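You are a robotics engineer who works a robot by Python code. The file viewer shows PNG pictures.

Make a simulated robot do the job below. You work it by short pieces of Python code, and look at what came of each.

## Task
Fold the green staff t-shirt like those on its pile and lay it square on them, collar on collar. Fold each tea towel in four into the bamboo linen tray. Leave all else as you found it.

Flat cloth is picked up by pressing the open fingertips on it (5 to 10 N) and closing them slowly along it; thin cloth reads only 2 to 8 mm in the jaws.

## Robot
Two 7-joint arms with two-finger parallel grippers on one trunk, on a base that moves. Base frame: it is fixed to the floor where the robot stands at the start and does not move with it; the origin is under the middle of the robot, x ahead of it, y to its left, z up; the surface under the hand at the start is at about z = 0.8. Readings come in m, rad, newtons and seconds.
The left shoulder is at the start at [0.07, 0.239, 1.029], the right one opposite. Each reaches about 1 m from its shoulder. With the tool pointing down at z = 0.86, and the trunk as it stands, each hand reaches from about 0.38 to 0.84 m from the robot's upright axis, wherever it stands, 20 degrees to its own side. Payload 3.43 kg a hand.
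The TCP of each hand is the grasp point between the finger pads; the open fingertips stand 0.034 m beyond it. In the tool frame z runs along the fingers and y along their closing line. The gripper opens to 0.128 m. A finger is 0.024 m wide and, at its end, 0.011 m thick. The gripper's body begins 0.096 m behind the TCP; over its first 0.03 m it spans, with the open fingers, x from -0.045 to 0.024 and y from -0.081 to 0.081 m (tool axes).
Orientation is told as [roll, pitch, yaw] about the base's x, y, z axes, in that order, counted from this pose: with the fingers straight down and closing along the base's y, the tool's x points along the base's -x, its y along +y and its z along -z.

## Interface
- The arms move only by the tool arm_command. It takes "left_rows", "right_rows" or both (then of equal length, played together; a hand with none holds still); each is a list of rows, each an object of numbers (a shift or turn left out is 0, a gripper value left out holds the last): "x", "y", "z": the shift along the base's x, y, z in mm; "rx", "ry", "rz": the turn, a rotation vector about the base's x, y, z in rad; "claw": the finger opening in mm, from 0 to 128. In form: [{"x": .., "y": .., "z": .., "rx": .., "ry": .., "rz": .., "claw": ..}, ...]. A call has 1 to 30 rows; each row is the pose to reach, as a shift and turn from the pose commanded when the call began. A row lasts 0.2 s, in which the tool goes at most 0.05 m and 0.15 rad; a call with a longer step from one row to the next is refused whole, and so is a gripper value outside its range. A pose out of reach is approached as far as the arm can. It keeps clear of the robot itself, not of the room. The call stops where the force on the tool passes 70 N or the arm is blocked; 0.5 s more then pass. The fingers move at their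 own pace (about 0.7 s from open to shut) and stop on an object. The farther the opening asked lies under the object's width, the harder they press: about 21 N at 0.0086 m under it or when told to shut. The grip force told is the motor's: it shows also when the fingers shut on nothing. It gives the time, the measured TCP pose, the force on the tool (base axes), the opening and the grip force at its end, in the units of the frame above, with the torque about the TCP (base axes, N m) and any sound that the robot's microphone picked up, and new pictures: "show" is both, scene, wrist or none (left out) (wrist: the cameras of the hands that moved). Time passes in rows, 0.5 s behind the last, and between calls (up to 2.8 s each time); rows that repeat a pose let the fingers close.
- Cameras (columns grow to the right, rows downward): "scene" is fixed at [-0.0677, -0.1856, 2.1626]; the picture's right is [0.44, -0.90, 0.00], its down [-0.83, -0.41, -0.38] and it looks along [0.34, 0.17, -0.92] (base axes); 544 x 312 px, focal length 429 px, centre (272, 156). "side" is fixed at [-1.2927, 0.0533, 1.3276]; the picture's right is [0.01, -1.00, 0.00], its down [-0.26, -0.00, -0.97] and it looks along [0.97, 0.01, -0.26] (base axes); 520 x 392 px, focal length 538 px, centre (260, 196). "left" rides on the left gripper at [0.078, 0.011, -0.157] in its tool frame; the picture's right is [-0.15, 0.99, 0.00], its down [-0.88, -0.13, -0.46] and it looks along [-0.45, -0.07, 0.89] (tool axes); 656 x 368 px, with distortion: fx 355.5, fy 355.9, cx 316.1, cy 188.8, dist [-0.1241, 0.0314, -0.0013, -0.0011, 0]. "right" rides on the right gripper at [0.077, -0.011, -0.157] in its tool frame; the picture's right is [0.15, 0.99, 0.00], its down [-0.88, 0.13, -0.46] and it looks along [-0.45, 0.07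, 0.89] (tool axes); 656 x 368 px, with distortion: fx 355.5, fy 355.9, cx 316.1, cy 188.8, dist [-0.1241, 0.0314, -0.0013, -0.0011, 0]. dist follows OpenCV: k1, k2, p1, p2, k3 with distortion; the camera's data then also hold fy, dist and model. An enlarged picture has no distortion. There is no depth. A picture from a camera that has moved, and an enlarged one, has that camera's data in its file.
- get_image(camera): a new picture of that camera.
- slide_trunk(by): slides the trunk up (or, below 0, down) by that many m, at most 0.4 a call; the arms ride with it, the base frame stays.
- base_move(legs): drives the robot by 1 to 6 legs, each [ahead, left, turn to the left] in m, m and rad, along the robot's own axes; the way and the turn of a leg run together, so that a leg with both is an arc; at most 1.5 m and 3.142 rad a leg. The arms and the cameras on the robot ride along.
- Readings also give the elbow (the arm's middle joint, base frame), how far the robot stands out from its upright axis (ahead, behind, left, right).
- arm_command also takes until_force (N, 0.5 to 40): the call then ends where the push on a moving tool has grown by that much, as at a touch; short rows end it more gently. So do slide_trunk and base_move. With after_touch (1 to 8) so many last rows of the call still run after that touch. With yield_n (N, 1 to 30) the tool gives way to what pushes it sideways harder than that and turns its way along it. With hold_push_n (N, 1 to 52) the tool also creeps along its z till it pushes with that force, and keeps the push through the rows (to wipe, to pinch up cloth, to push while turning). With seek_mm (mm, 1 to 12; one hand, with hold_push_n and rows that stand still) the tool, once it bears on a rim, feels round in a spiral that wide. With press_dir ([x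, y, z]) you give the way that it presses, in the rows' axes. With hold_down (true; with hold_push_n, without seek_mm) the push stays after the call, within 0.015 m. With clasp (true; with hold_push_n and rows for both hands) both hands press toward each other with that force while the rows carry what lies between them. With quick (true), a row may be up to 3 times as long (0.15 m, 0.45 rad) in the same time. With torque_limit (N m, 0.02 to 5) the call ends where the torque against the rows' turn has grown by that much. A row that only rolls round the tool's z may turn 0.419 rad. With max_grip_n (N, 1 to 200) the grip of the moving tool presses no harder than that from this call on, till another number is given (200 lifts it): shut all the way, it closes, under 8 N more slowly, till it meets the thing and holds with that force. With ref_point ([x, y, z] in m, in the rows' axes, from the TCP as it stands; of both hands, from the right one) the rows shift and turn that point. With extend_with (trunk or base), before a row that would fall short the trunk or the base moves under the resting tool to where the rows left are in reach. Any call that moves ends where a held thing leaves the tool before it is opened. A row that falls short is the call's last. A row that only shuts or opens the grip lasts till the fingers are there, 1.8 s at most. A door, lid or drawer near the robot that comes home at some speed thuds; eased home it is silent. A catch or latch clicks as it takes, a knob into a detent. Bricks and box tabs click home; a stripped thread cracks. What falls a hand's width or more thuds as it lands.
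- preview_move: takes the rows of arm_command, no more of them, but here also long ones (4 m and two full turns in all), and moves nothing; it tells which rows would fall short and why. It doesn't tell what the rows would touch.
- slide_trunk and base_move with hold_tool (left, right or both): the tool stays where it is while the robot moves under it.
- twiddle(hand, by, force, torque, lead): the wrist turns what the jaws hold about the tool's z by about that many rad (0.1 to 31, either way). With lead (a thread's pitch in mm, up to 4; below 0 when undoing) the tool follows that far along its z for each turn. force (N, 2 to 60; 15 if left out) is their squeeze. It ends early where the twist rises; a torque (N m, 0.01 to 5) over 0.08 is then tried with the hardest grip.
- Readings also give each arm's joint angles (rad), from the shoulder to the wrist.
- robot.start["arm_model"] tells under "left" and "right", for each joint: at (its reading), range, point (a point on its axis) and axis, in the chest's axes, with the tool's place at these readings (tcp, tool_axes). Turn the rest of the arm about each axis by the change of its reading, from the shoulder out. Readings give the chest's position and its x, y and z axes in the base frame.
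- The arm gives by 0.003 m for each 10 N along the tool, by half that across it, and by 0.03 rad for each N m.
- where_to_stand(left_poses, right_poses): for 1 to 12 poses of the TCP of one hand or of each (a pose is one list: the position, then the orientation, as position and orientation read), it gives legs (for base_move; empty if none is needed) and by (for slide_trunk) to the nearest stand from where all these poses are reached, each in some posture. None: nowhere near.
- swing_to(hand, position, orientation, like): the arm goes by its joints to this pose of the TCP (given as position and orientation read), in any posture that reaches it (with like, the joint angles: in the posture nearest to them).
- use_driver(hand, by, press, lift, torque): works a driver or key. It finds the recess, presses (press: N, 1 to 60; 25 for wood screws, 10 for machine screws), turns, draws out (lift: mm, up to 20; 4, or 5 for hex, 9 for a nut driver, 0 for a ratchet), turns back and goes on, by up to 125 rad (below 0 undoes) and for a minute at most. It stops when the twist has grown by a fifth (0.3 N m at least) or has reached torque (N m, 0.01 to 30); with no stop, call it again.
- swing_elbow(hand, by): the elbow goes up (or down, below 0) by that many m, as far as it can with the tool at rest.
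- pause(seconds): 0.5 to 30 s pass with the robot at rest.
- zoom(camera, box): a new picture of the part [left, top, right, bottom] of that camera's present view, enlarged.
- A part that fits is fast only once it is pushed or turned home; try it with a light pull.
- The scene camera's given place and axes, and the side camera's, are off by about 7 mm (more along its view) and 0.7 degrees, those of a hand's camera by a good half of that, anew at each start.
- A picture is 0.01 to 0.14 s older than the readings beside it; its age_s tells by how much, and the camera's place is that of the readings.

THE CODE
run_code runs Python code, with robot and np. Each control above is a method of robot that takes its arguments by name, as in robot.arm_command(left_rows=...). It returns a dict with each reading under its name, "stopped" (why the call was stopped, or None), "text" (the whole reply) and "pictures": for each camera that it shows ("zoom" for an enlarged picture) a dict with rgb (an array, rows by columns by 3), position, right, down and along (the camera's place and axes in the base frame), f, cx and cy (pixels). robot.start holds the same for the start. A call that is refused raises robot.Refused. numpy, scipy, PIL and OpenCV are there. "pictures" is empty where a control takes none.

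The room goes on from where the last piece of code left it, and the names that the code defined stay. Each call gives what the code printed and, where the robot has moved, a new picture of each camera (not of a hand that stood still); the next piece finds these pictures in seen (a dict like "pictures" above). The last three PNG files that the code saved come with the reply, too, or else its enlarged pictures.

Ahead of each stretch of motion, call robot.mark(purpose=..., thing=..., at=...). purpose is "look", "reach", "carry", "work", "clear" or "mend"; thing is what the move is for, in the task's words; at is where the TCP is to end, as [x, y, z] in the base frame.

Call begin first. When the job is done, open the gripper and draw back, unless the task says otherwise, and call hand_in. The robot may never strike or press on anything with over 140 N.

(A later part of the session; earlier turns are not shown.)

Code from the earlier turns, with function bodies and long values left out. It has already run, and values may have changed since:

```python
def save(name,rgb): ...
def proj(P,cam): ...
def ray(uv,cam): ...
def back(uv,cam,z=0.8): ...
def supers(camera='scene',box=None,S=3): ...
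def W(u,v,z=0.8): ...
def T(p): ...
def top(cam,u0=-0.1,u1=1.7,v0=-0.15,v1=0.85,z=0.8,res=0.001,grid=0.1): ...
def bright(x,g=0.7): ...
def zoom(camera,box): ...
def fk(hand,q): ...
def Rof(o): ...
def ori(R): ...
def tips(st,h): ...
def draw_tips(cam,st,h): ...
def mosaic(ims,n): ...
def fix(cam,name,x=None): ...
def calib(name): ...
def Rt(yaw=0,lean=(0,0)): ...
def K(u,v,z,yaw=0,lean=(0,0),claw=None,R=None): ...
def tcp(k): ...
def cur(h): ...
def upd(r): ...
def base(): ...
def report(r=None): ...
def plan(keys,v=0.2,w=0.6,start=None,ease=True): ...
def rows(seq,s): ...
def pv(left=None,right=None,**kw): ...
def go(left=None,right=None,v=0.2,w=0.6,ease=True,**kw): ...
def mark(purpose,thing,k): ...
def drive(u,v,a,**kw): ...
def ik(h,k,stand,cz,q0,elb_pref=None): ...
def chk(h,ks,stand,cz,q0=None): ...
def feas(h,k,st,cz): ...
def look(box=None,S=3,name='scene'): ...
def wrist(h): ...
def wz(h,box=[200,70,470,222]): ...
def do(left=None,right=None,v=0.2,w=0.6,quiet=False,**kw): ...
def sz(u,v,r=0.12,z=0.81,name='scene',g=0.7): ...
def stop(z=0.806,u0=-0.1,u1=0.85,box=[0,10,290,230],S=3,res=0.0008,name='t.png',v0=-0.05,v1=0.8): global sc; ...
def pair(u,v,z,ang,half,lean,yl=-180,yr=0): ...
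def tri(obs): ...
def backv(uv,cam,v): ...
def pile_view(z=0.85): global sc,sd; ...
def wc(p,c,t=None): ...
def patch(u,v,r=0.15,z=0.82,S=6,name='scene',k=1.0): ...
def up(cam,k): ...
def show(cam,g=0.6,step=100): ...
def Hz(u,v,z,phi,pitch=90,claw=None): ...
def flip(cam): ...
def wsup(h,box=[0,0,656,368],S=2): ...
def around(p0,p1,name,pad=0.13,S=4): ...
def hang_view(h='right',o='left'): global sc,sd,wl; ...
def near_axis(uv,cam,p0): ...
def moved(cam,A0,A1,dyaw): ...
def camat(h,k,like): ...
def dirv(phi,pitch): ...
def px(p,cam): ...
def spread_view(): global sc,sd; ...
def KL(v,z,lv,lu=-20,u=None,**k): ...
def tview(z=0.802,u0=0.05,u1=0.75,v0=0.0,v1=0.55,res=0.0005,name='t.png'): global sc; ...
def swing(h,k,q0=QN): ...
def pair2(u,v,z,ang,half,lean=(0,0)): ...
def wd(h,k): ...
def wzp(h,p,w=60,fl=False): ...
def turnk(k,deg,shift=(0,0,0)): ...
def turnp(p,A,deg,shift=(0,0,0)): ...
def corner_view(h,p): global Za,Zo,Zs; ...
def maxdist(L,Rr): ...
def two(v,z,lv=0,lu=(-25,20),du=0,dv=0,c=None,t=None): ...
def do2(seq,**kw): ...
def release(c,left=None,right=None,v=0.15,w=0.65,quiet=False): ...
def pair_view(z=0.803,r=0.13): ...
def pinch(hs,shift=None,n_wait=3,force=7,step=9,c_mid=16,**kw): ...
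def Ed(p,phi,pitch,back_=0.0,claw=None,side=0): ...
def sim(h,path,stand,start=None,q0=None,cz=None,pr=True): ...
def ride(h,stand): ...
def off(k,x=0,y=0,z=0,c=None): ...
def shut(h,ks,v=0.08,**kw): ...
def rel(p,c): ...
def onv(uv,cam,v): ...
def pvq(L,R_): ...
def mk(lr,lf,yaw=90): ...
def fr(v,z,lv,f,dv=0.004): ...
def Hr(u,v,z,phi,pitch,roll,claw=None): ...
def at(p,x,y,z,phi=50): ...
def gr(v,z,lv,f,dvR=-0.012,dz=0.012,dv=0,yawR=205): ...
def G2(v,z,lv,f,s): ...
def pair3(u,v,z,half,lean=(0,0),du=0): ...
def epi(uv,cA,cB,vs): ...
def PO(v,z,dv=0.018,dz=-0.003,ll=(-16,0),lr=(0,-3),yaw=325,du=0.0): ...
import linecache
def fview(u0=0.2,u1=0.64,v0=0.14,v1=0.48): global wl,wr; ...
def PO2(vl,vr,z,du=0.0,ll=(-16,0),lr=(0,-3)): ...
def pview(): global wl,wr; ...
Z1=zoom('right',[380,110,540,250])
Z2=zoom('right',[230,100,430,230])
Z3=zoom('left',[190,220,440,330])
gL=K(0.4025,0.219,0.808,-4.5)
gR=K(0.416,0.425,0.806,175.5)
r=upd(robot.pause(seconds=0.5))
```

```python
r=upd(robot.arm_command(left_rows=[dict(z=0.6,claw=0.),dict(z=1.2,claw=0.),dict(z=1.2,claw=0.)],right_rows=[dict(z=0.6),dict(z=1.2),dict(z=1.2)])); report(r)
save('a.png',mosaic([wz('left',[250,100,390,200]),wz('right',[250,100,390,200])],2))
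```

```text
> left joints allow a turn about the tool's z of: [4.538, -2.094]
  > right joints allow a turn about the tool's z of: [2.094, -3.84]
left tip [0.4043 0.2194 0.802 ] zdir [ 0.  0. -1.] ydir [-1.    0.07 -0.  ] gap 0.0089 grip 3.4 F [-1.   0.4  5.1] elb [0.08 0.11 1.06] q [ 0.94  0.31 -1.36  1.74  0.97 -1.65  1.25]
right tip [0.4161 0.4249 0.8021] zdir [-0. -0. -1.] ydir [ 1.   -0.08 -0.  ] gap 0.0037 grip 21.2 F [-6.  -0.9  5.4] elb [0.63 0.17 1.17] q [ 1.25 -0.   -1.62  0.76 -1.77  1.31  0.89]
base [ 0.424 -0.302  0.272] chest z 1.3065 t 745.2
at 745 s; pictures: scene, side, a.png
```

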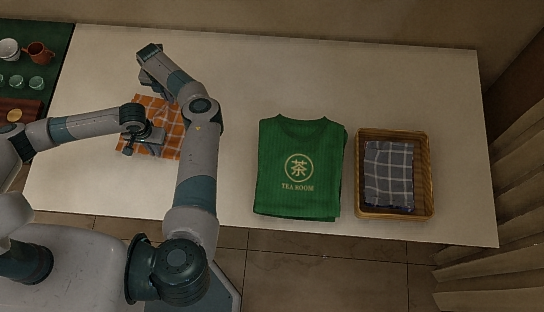

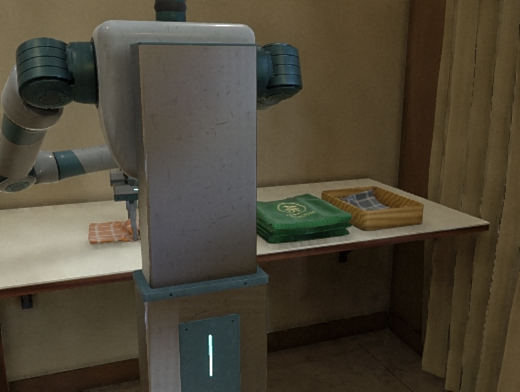

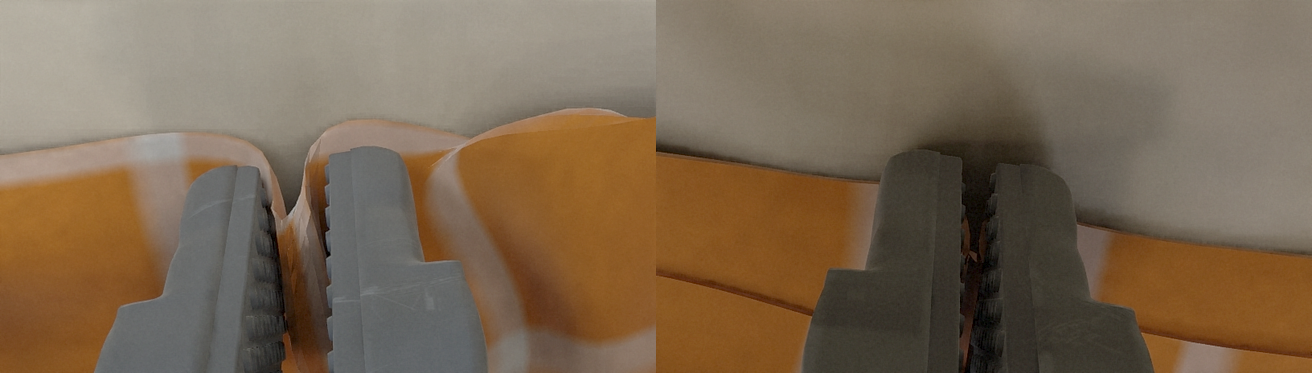

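```python
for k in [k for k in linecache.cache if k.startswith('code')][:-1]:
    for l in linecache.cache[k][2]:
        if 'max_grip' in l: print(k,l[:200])
print(r['text'])
```

```text
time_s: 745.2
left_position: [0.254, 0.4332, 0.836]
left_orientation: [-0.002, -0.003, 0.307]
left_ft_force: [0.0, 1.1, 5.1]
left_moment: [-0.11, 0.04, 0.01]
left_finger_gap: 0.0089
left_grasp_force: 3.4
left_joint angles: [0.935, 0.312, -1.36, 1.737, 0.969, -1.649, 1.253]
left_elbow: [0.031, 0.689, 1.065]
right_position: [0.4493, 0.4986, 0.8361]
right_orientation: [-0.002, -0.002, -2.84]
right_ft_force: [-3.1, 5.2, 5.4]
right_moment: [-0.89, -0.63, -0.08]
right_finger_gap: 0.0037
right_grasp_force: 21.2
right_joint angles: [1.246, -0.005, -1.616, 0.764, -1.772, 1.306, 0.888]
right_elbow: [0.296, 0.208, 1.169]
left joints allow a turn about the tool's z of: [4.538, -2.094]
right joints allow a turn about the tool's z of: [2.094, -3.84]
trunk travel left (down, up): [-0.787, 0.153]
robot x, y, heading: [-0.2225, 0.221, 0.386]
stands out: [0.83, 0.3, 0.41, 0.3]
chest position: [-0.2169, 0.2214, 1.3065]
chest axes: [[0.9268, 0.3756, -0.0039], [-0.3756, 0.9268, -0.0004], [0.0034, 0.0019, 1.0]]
at 745 s; pictures: none, as the robot has not moved
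```

```python
r=upd(robot.arm_command(left_rows=[dict(claw=4.),dict(claw=0.)],max_grip_n=200)); report(r)
save('a.png',mosaic([wz('left',[250,100,390,200]),wz('right',[250,100,390,200])],2))
```

```text
> left joints allow a turn about the tool's z of: [4.538, -2.094]
left tip [0.4044 0.2198 0.8022] zdir [ 0.  0. -1.] ydir [-1.    0.07 -0.  ] gap 0.0041 grip 20.9 F [-0.8  1.4  0.8] elb [0.08 0.11 1.06] q [ 0.94  0.31 -1.36  1.74  0.97 -1.65  1.26]
right tip [0.4161 0.4248 0.802 ] zdir [-0. -0. -1.] ydir [ 1.   -0.08 -0.  ] gap 0.0037 grip 20.6 F [-6.  -1.3  5.8] elb [0.63 0.17 1.17] q [ 1.25 -0.   -1.62  0.77 -1.77  1.31  0.89]
base [ 0.424 -0.302  0.272] chest z 1.3065 t 746.9
at 747 s; pictures: scene, left, side, a.png
```

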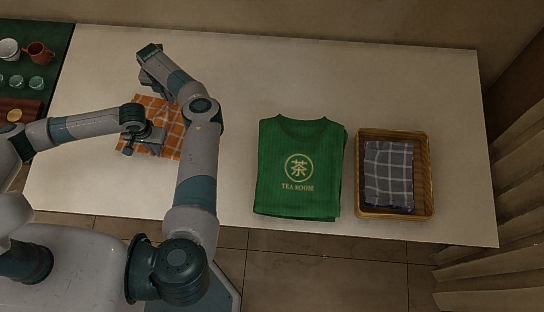

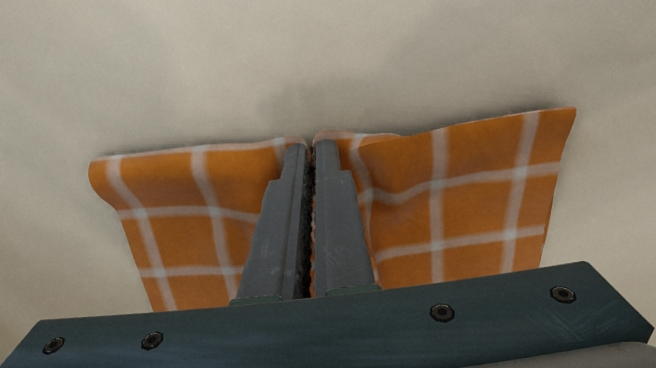

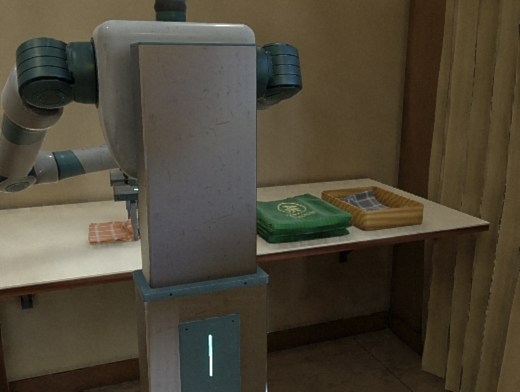

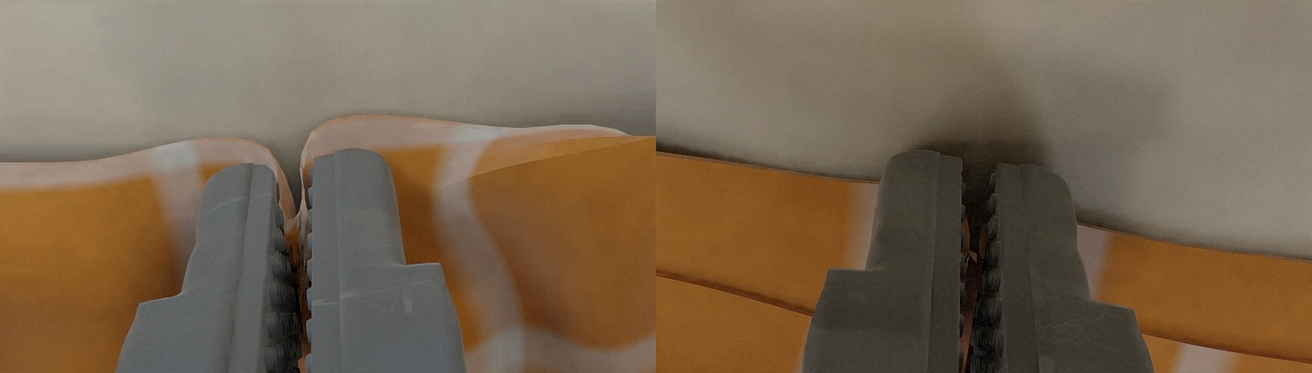

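```python
Hh=0.1022
def P2(u,v,z,ang=0,lean=(0,0),half=None): return pair2(u,v,z,ang,Hh if half is None else half,lean)
mark('work','orange tea towel',P2(0.42,0.30,1.05)[1])
r=do2([P2(0.410,0.322,0.87,-3.5),P2(0.412,0.318,0.93,-3),P2(0.418,0.305,0.985,-1)],v=0.13)
r=upd(robot.slide_trunk(by=0.07)); report(r)
for i in range(2):
    save('a.png',mosaic([wz('left',[170,0,470,170]),wz('right',[170,0,470,170])],2)); s_=patch(0.418,0.305,r=0.2,z=0.98,S=5); save('b.png',show(s_))
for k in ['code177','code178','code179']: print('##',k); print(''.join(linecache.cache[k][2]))
```

```text
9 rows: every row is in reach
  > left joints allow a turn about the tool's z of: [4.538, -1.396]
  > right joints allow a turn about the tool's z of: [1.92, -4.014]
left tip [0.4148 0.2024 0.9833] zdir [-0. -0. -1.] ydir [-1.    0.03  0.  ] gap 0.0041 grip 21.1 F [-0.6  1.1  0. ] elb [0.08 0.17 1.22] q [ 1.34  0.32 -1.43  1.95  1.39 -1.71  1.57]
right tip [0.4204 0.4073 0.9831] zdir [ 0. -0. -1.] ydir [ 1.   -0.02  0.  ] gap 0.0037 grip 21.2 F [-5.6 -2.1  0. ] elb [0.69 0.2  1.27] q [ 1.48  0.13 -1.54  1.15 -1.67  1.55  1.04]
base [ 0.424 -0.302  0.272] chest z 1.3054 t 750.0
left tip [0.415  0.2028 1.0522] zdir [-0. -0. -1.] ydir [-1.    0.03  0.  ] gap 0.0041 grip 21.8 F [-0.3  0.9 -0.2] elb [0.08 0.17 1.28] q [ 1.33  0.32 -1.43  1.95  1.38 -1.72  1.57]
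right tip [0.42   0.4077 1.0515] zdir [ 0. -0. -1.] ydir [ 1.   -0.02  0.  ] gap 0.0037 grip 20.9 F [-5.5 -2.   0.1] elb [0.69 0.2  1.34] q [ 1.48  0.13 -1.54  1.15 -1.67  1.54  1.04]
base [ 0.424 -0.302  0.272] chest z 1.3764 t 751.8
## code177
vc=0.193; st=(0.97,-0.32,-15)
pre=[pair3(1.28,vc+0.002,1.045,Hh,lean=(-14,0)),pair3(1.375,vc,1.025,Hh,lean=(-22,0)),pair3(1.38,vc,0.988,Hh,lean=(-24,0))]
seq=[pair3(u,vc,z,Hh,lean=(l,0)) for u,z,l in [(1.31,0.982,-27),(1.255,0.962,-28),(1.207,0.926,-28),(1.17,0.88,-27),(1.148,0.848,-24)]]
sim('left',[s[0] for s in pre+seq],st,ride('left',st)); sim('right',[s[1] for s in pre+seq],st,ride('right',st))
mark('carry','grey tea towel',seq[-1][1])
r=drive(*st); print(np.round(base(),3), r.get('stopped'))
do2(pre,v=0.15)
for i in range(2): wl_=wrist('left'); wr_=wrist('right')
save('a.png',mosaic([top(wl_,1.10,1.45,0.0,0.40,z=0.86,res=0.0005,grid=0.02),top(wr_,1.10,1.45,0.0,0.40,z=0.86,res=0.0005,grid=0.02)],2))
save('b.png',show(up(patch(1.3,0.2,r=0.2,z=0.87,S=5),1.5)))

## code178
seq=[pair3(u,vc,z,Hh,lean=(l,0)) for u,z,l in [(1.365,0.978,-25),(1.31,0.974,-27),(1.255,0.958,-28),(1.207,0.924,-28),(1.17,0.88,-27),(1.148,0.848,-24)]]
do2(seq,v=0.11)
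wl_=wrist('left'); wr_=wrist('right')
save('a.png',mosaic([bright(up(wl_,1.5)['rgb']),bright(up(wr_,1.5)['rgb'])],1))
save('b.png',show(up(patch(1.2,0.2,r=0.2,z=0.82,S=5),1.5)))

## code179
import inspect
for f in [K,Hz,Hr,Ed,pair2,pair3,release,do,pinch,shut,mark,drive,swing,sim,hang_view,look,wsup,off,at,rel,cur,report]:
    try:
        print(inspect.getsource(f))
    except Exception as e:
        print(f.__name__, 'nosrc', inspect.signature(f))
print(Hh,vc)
at 752 s; pictures: scene, right, left, side, a.png, b.png
```

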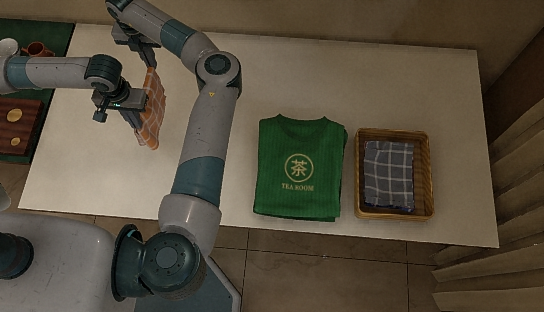

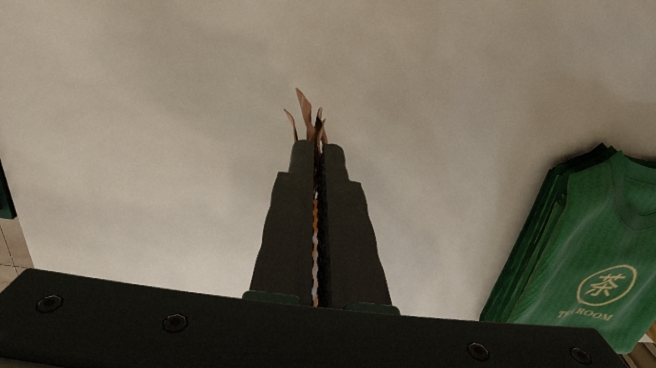

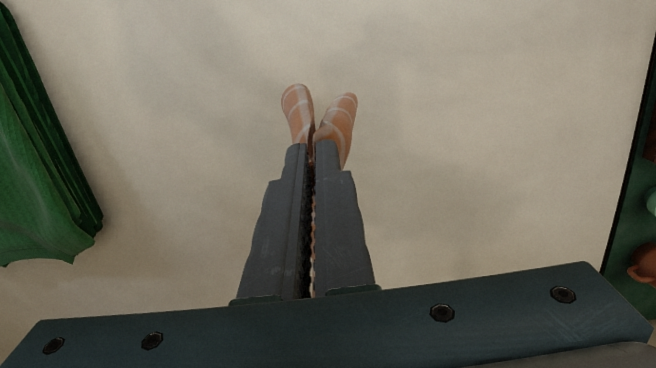

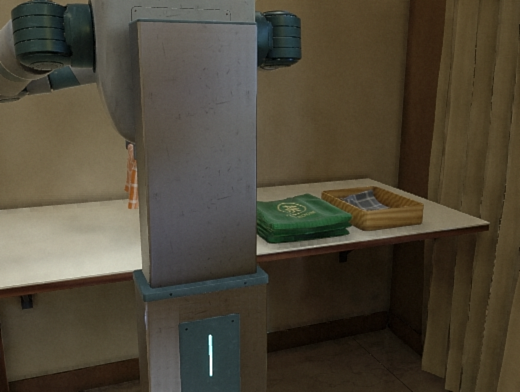

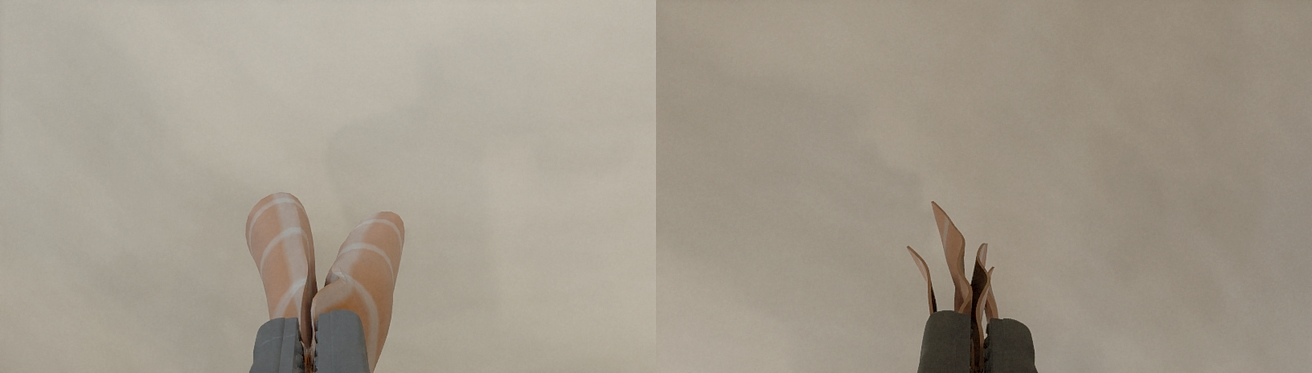

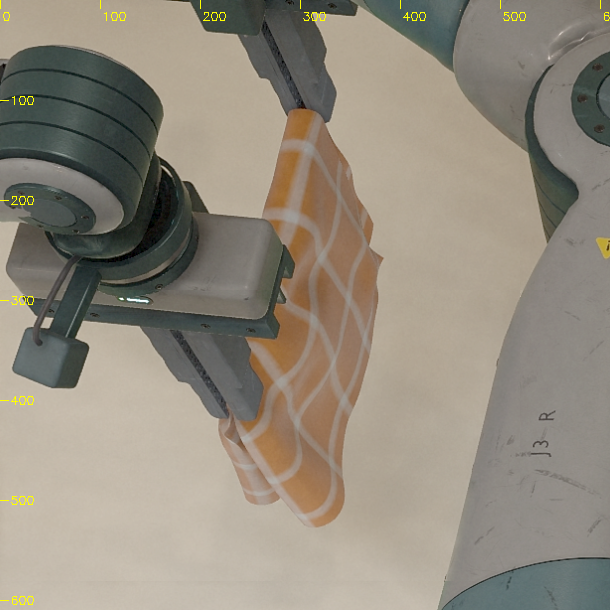

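```python
vc=0.205; st=(0.97,-0.32,-15)
pre=[P2(1.28,vc+0.002,1.048,lean=(-14,0)),P2(1.375,vc,1.028,lean=(-22,0)),P2(1.38,vc,0.988,lean=(-24,0))]
seq=[P2(u,vc,z,lean=(l,0)) for u,z,l in [(1.365,0.978,-25),(1.31,0.976,-27),(1.255,0.964,-28),(1.207,0.934,-28),(1.17,0.893,-27),(1.148,0.861,-24)]]
print(T(ride('left',st)['p']).round(3),T(ride('right',st)['p']).round(3))
sim('left',[s[0] for s in pre+seq],st,ride('left',st)); sim('right',[s[1] for s in pre+seq],st,ride('right',st))
mark('carry','orange tea towel',seq[-1][1])
r=drive(*st); print(np.round(base(),3), r.get('stopped'))
print(pvq([s[0] for s in pre+seq],[s[1] for s in pre+seq]))
do2(pre,v=0.15)
for i in range(2): wl_=wrist('left'); wr_=wrist('right')
save('a.png',mosaic([top(wl_,1.07,1.45,0.0,0.40,z=0.845,res=0.0005,grid=0.02),top(wr_,1.07,1.45,0.0,0.40,z=0.845,res=0.0005,grid=0.02)],2))
s_=up(patch(1.3,0.2,r=0.2,z=0.87,S=5),1.5); save('b.png',show(s_))
```

```text
[1.094 0.169 1.052] [1.153 0.366 1.052]
(0.97, -0.32, -15) n 17 err 0.000 dq 0.14 |q6|min 1.16 elbow u 0.70..0.94 zmin 1.13 end [ 0.91  0.41 -1.55  1.95  0.82 -1.16  1.82]
(0.97, -0.32, -15) n 16 err 0.000 dq 0.11 |q6|min 1.54 elbow u 1.26..1.46 zmin 1.23 end [ 1.24 -0.08 -1.84  0.99 -1.99  1.54  0.94]
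[  0.972  -0.321 -15.427] None
every row is in reach
12 rows: every row is in reach
  > left joints allow a turn about the tool's z of: [5.061, -1.396]
  > right joints allow a turn about the tool's z of: [2.443, -3.665]
left tip [1.3796 0.103  0.9882] zdir [ 0.4   0.   -0.92] ydir [-0.92 -0.   -0.4 ] gap 0.004 grip 21.2 F [-0.   0.2  1.3] elb [0.94 0.16 1.2 ] q [ 1.14 -0.1  -1.44  1.54  1.01 -1.32  1.86]
right tip [1.3795 0.3068 0.9883] zdir [ 0.41  0.   -0.91] ydir [ 0.91 -0.    0.41] gap 0.0037 grip 21.1 F [-5.9 -0.1  1.7] elb [1.46 0.04 1.33] q [ 1.47  0.39 -1.78  1.38 -1.93  1.59  0.78]
base [  0.972  -0.321 -15.37 ] chest z 1.3763 t 760.3
at 762 s; pictures: scene, right, left, side, a.png, b.png
```

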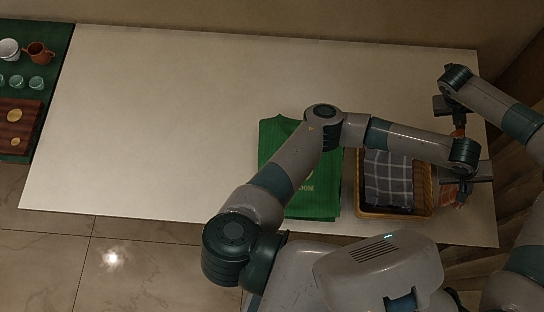

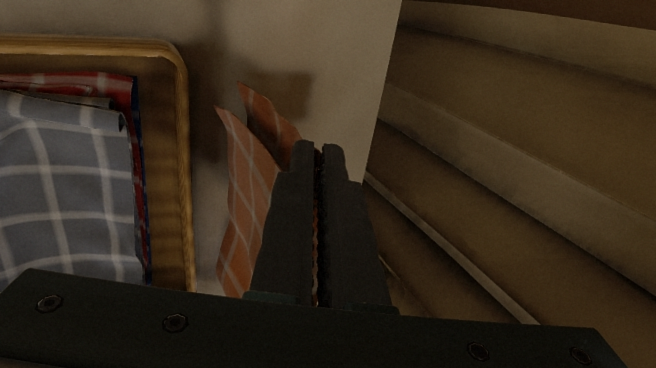

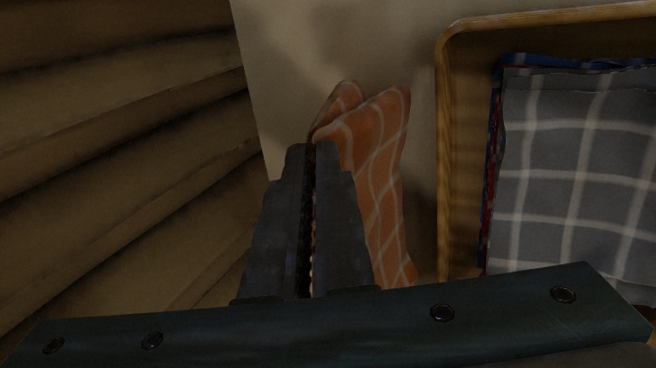

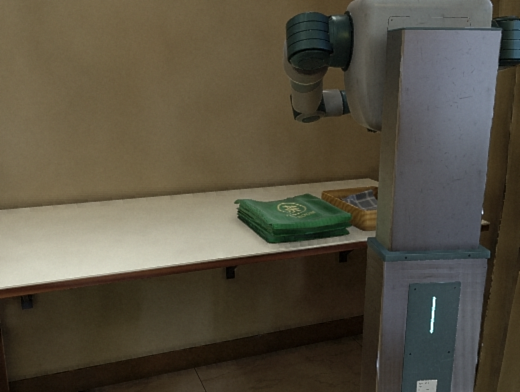

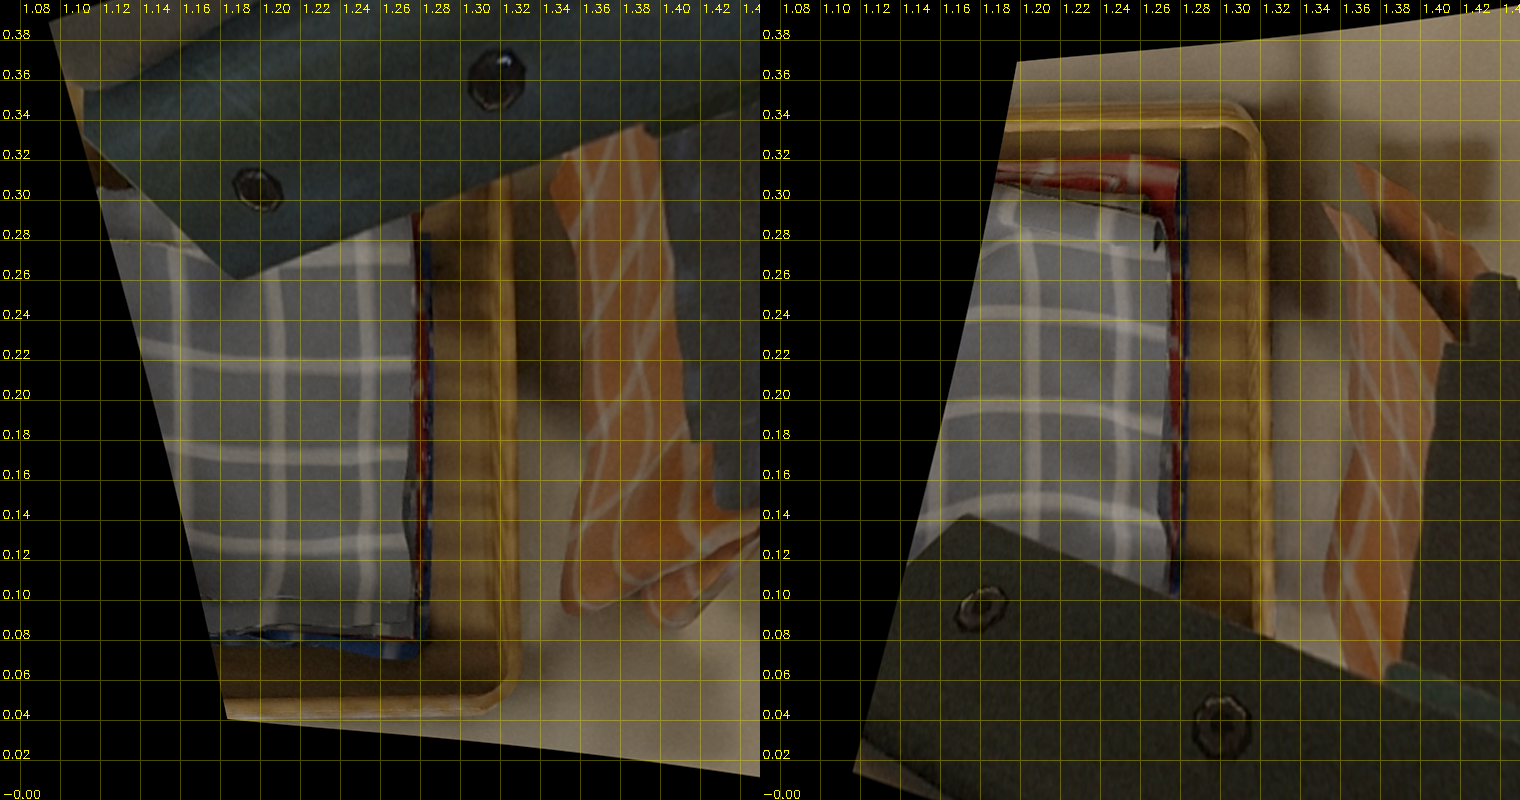

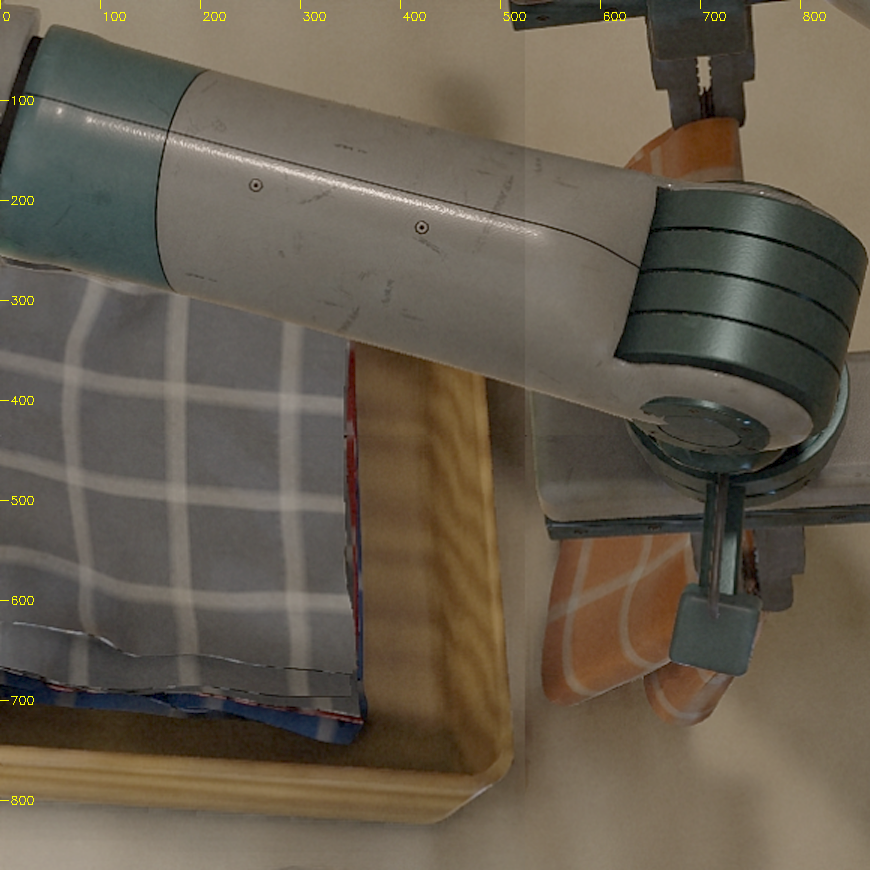

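```python
vc=0.203
seq=[P2(u,vc,z,lean=(l,0)) for u,z,l in [(1.365,0.978,-25),(1.31,0.975,-27),(1.255,0.962,-28),(1.207,0.931,-28),(1.17,0.89,-27),(1.148,0.859,-24)]]
do2(seq,v=0.11)
wl_=wrist('left'); wr_=wrist('right')
save('a.png',mosaic([bright(up(wl_,1.5)['rgb']),bright(up(wr_,1.5)['rgb'])],1))
save('b.png',show(up(patch(1.2,0.2,r=0.2,z=0.82,S=5),1.5)))
```

```text
14 rows: every row is in reach
  > left joints allow a turn about the tool's z of: [5.934, -2.094]
  > right joints allow a turn about the tool's z of: [2.443, -4.014]
left tip [1.1475 0.1013 0.8593] zdir [ 0.41 -0.   -0.91] ydir [-0.91 -0.   -0.41] gap 0.004 grip 21.0 F [-0.7  0.7  0.5] elb [0.7  0.15 1.13] q [ 0.9   0.43 -1.56  1.98  0.8  -1.16  1.84]
right tip [1.1478 0.3062 0.8588] zdir [ 0.41  0.01 -0.91] ydir [0.91 0.   0.41] gap 0.0037 grip 21.0 F [-6.2 -0.6  2.1] elb [1.27 0.08 1.23] q [ 1.24 -0.08 -1.83  1.03 -2.    1.55  0.97]
base [  0.972  -0.321 -15.37 ] chest z 1.3768 t 766.4
at 767 s; pictures: scene, right, left, side, a.png, b.png
```

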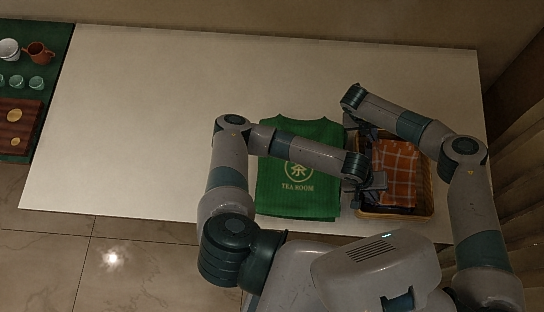

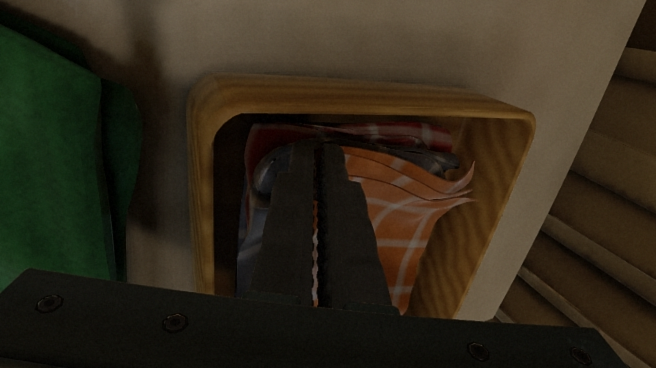

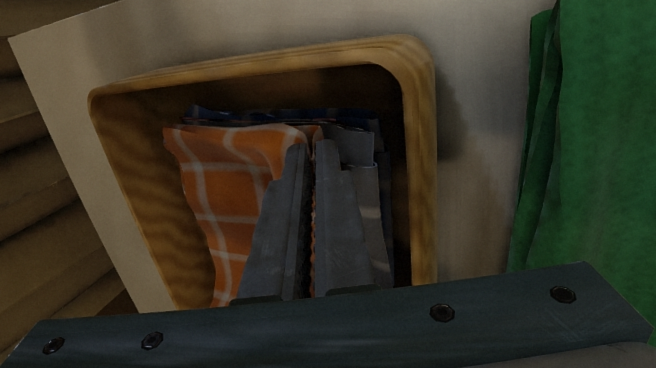

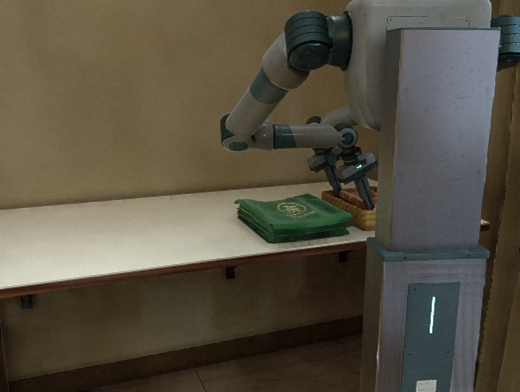

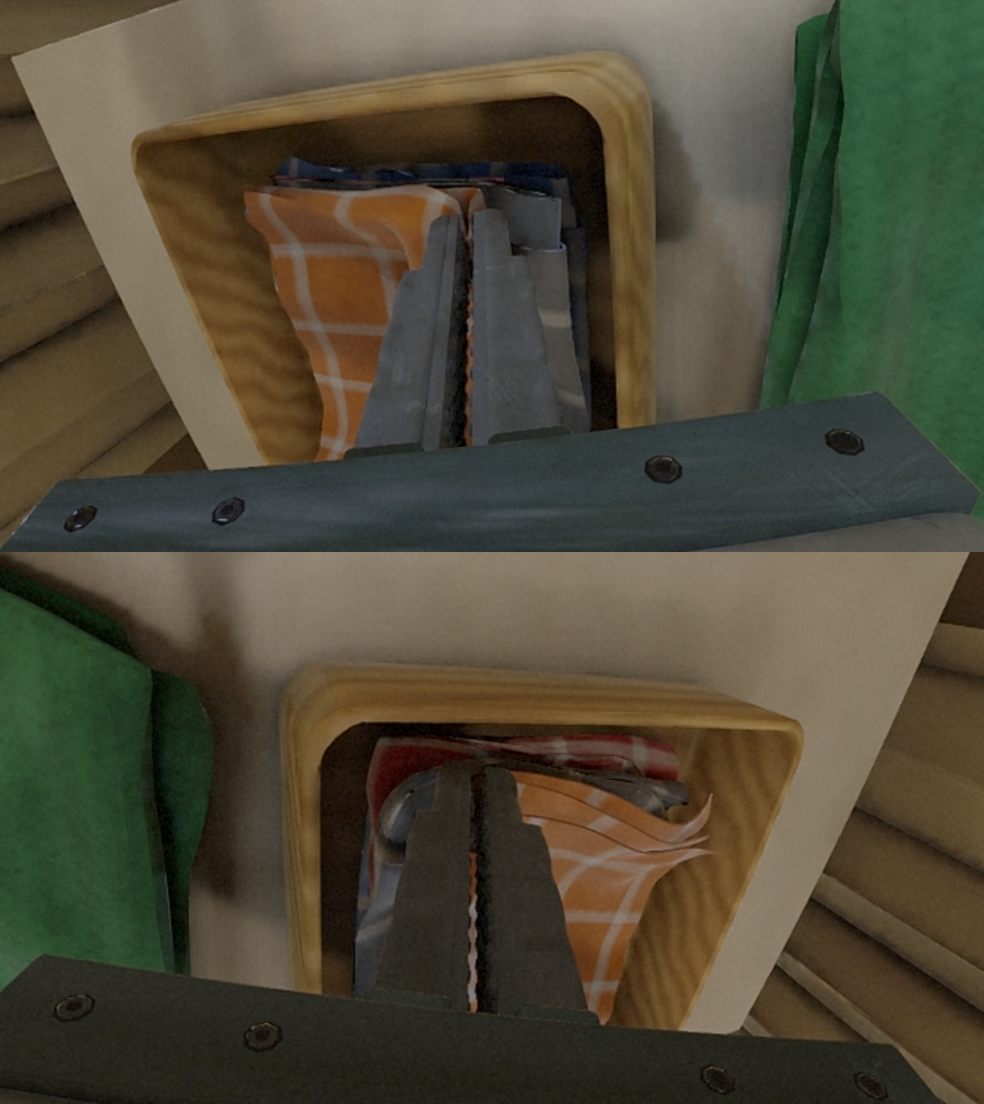

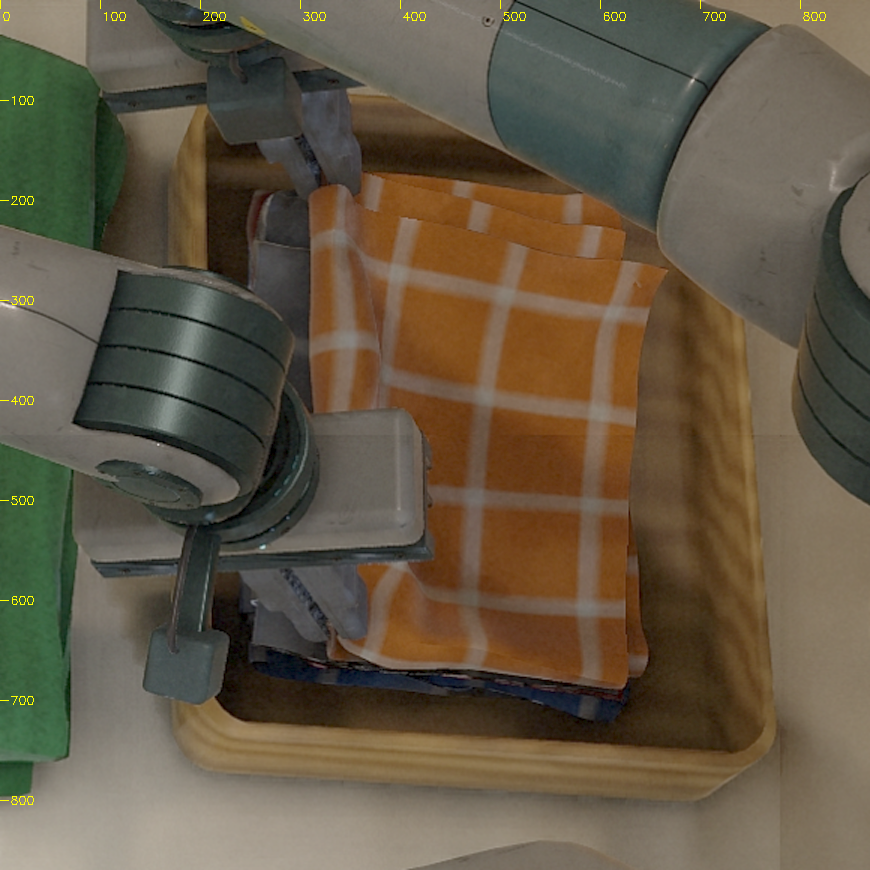

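```python
seq=[P2(1.138,vc,0.862,lean=(-14,0)),P2(1.124,vc,0.864,lean=(-4,0)),P2(1.123,vc,0.886),P2(1.128,vc,0.95)]
L=[s[0] for s in seq]+[K(0.98,0.08,1.07,-10,(0,0),40)]
Rr=[s[1] for s in seq]+[K(1.27,0.36,1.07,180,(0,-8),40)]
mark('clear','orange tea towel',Rr[-1])
r=release(20,L,Rr,v=0.16)
for i in range(2): sc=patch(1.19,0.2,r=0.2,z=0.83,S=6)
save('a.png',show(up(sc,1.5))); save('b.png',top(sc,1.05,1.36,0.02,0.38,z=0.835,res=0.0003,grid=0.02))
```

```text
13 rows: every row is in reach
  > left joints allow a turn about the tool's z of: [4.887, -1.047]
  > right joints allow a turn about the tool's z of: [2.269, -3.665]
left tip [0.9801 0.0794 1.0693] zdir [ 0.  0. -1.] ydir [-0.98  0.17 -0.  ] gap 0.0402 grip 0.0 F [0.  0.9 0.2] elb [0.68 0.22 1.3 ] q [ 1.35  0.53 -1.45  2.42  1.44 -1.72  1.95]
right tip [1.2703 0.3593 1.0703] zdir [-0.    0.13 -0.99] ydir [ 1.  0. -0.] gap 0.0386 grip 0.0 F [-6.4 -0.3  0.5] elb [1.46 0.04 1.34] q [ 1.48  0.39 -1.5   1.36 -1.75  1.48  0.7 ]
base [  0.972  -0.321 -15.37 ] chest z 1.3763 t 771.1
at 771 s; pictures: scene, right, left, side, a.png, b.png
```

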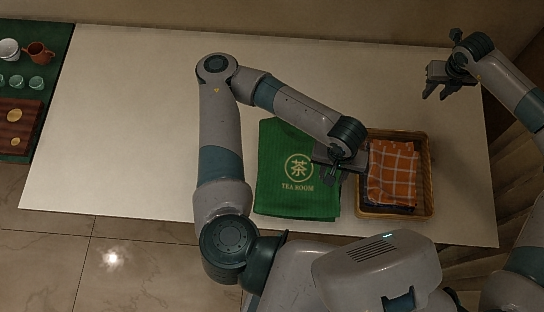

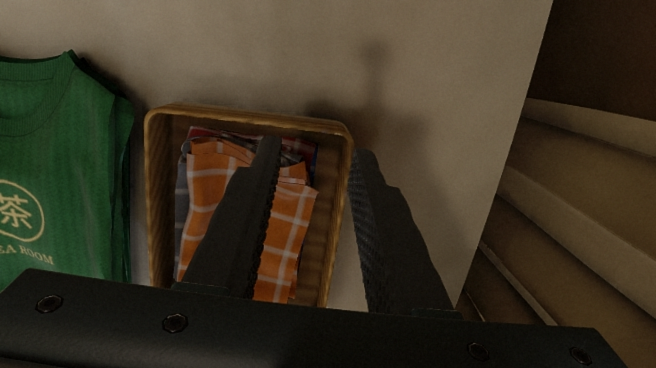

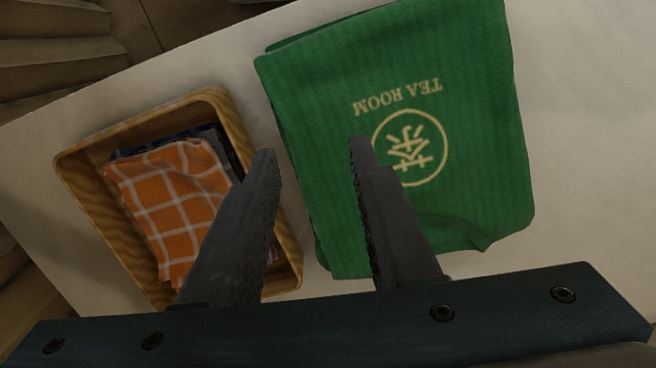

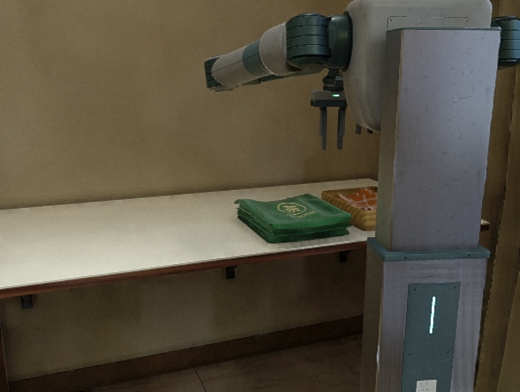

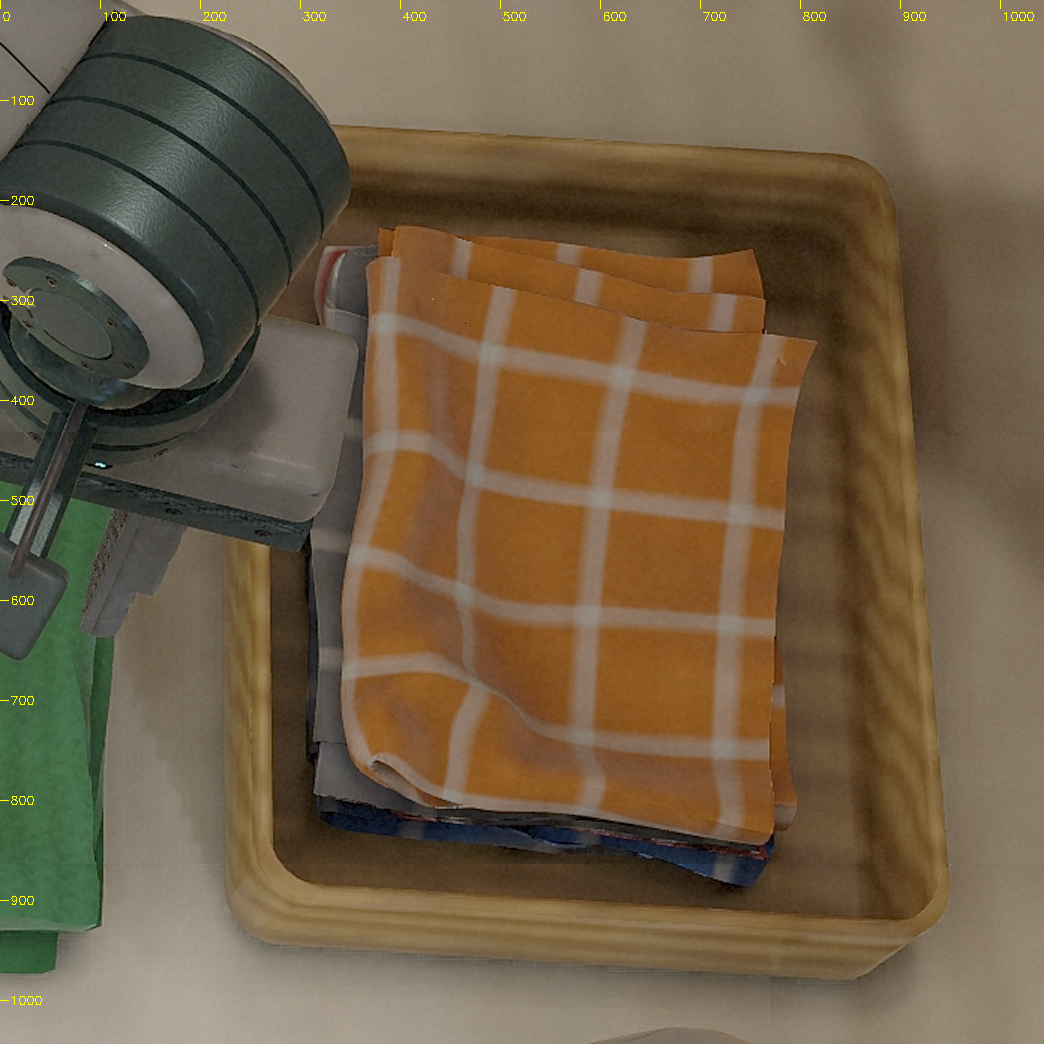

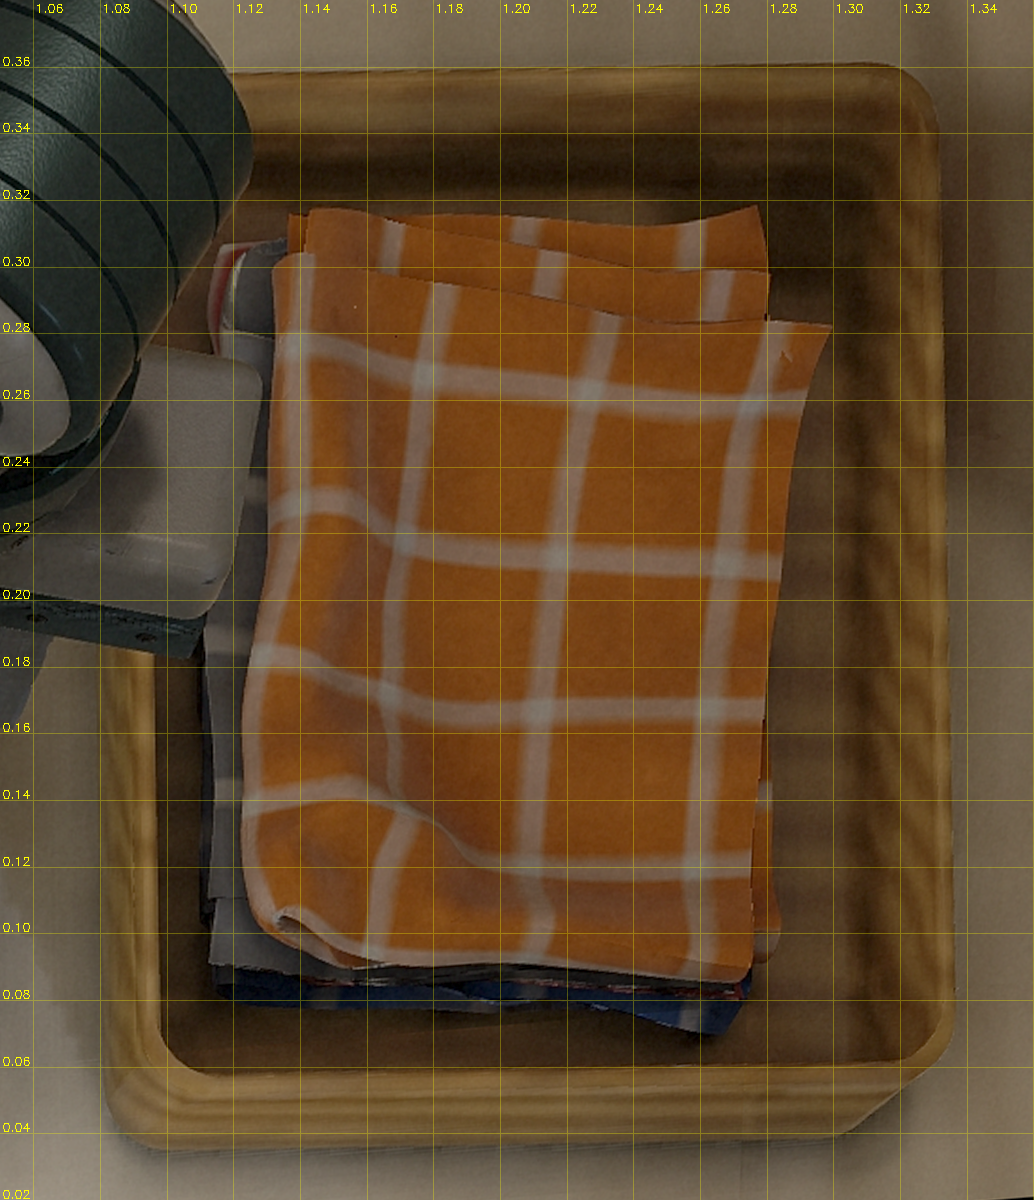

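```python
Z1=wsup('left',[60,90,300,300],S=4); Z2=wsup('right',[150,100,360,310],S=4)
save('a.png',mosaic([show(flip(Z1)),show(Z2)],2))
sd=look([300,170,400,240],S=6,name='side'); save('b.png',show(up(sd,2)))
```

```text
at 771 s; pictures: a.png, b.png
```

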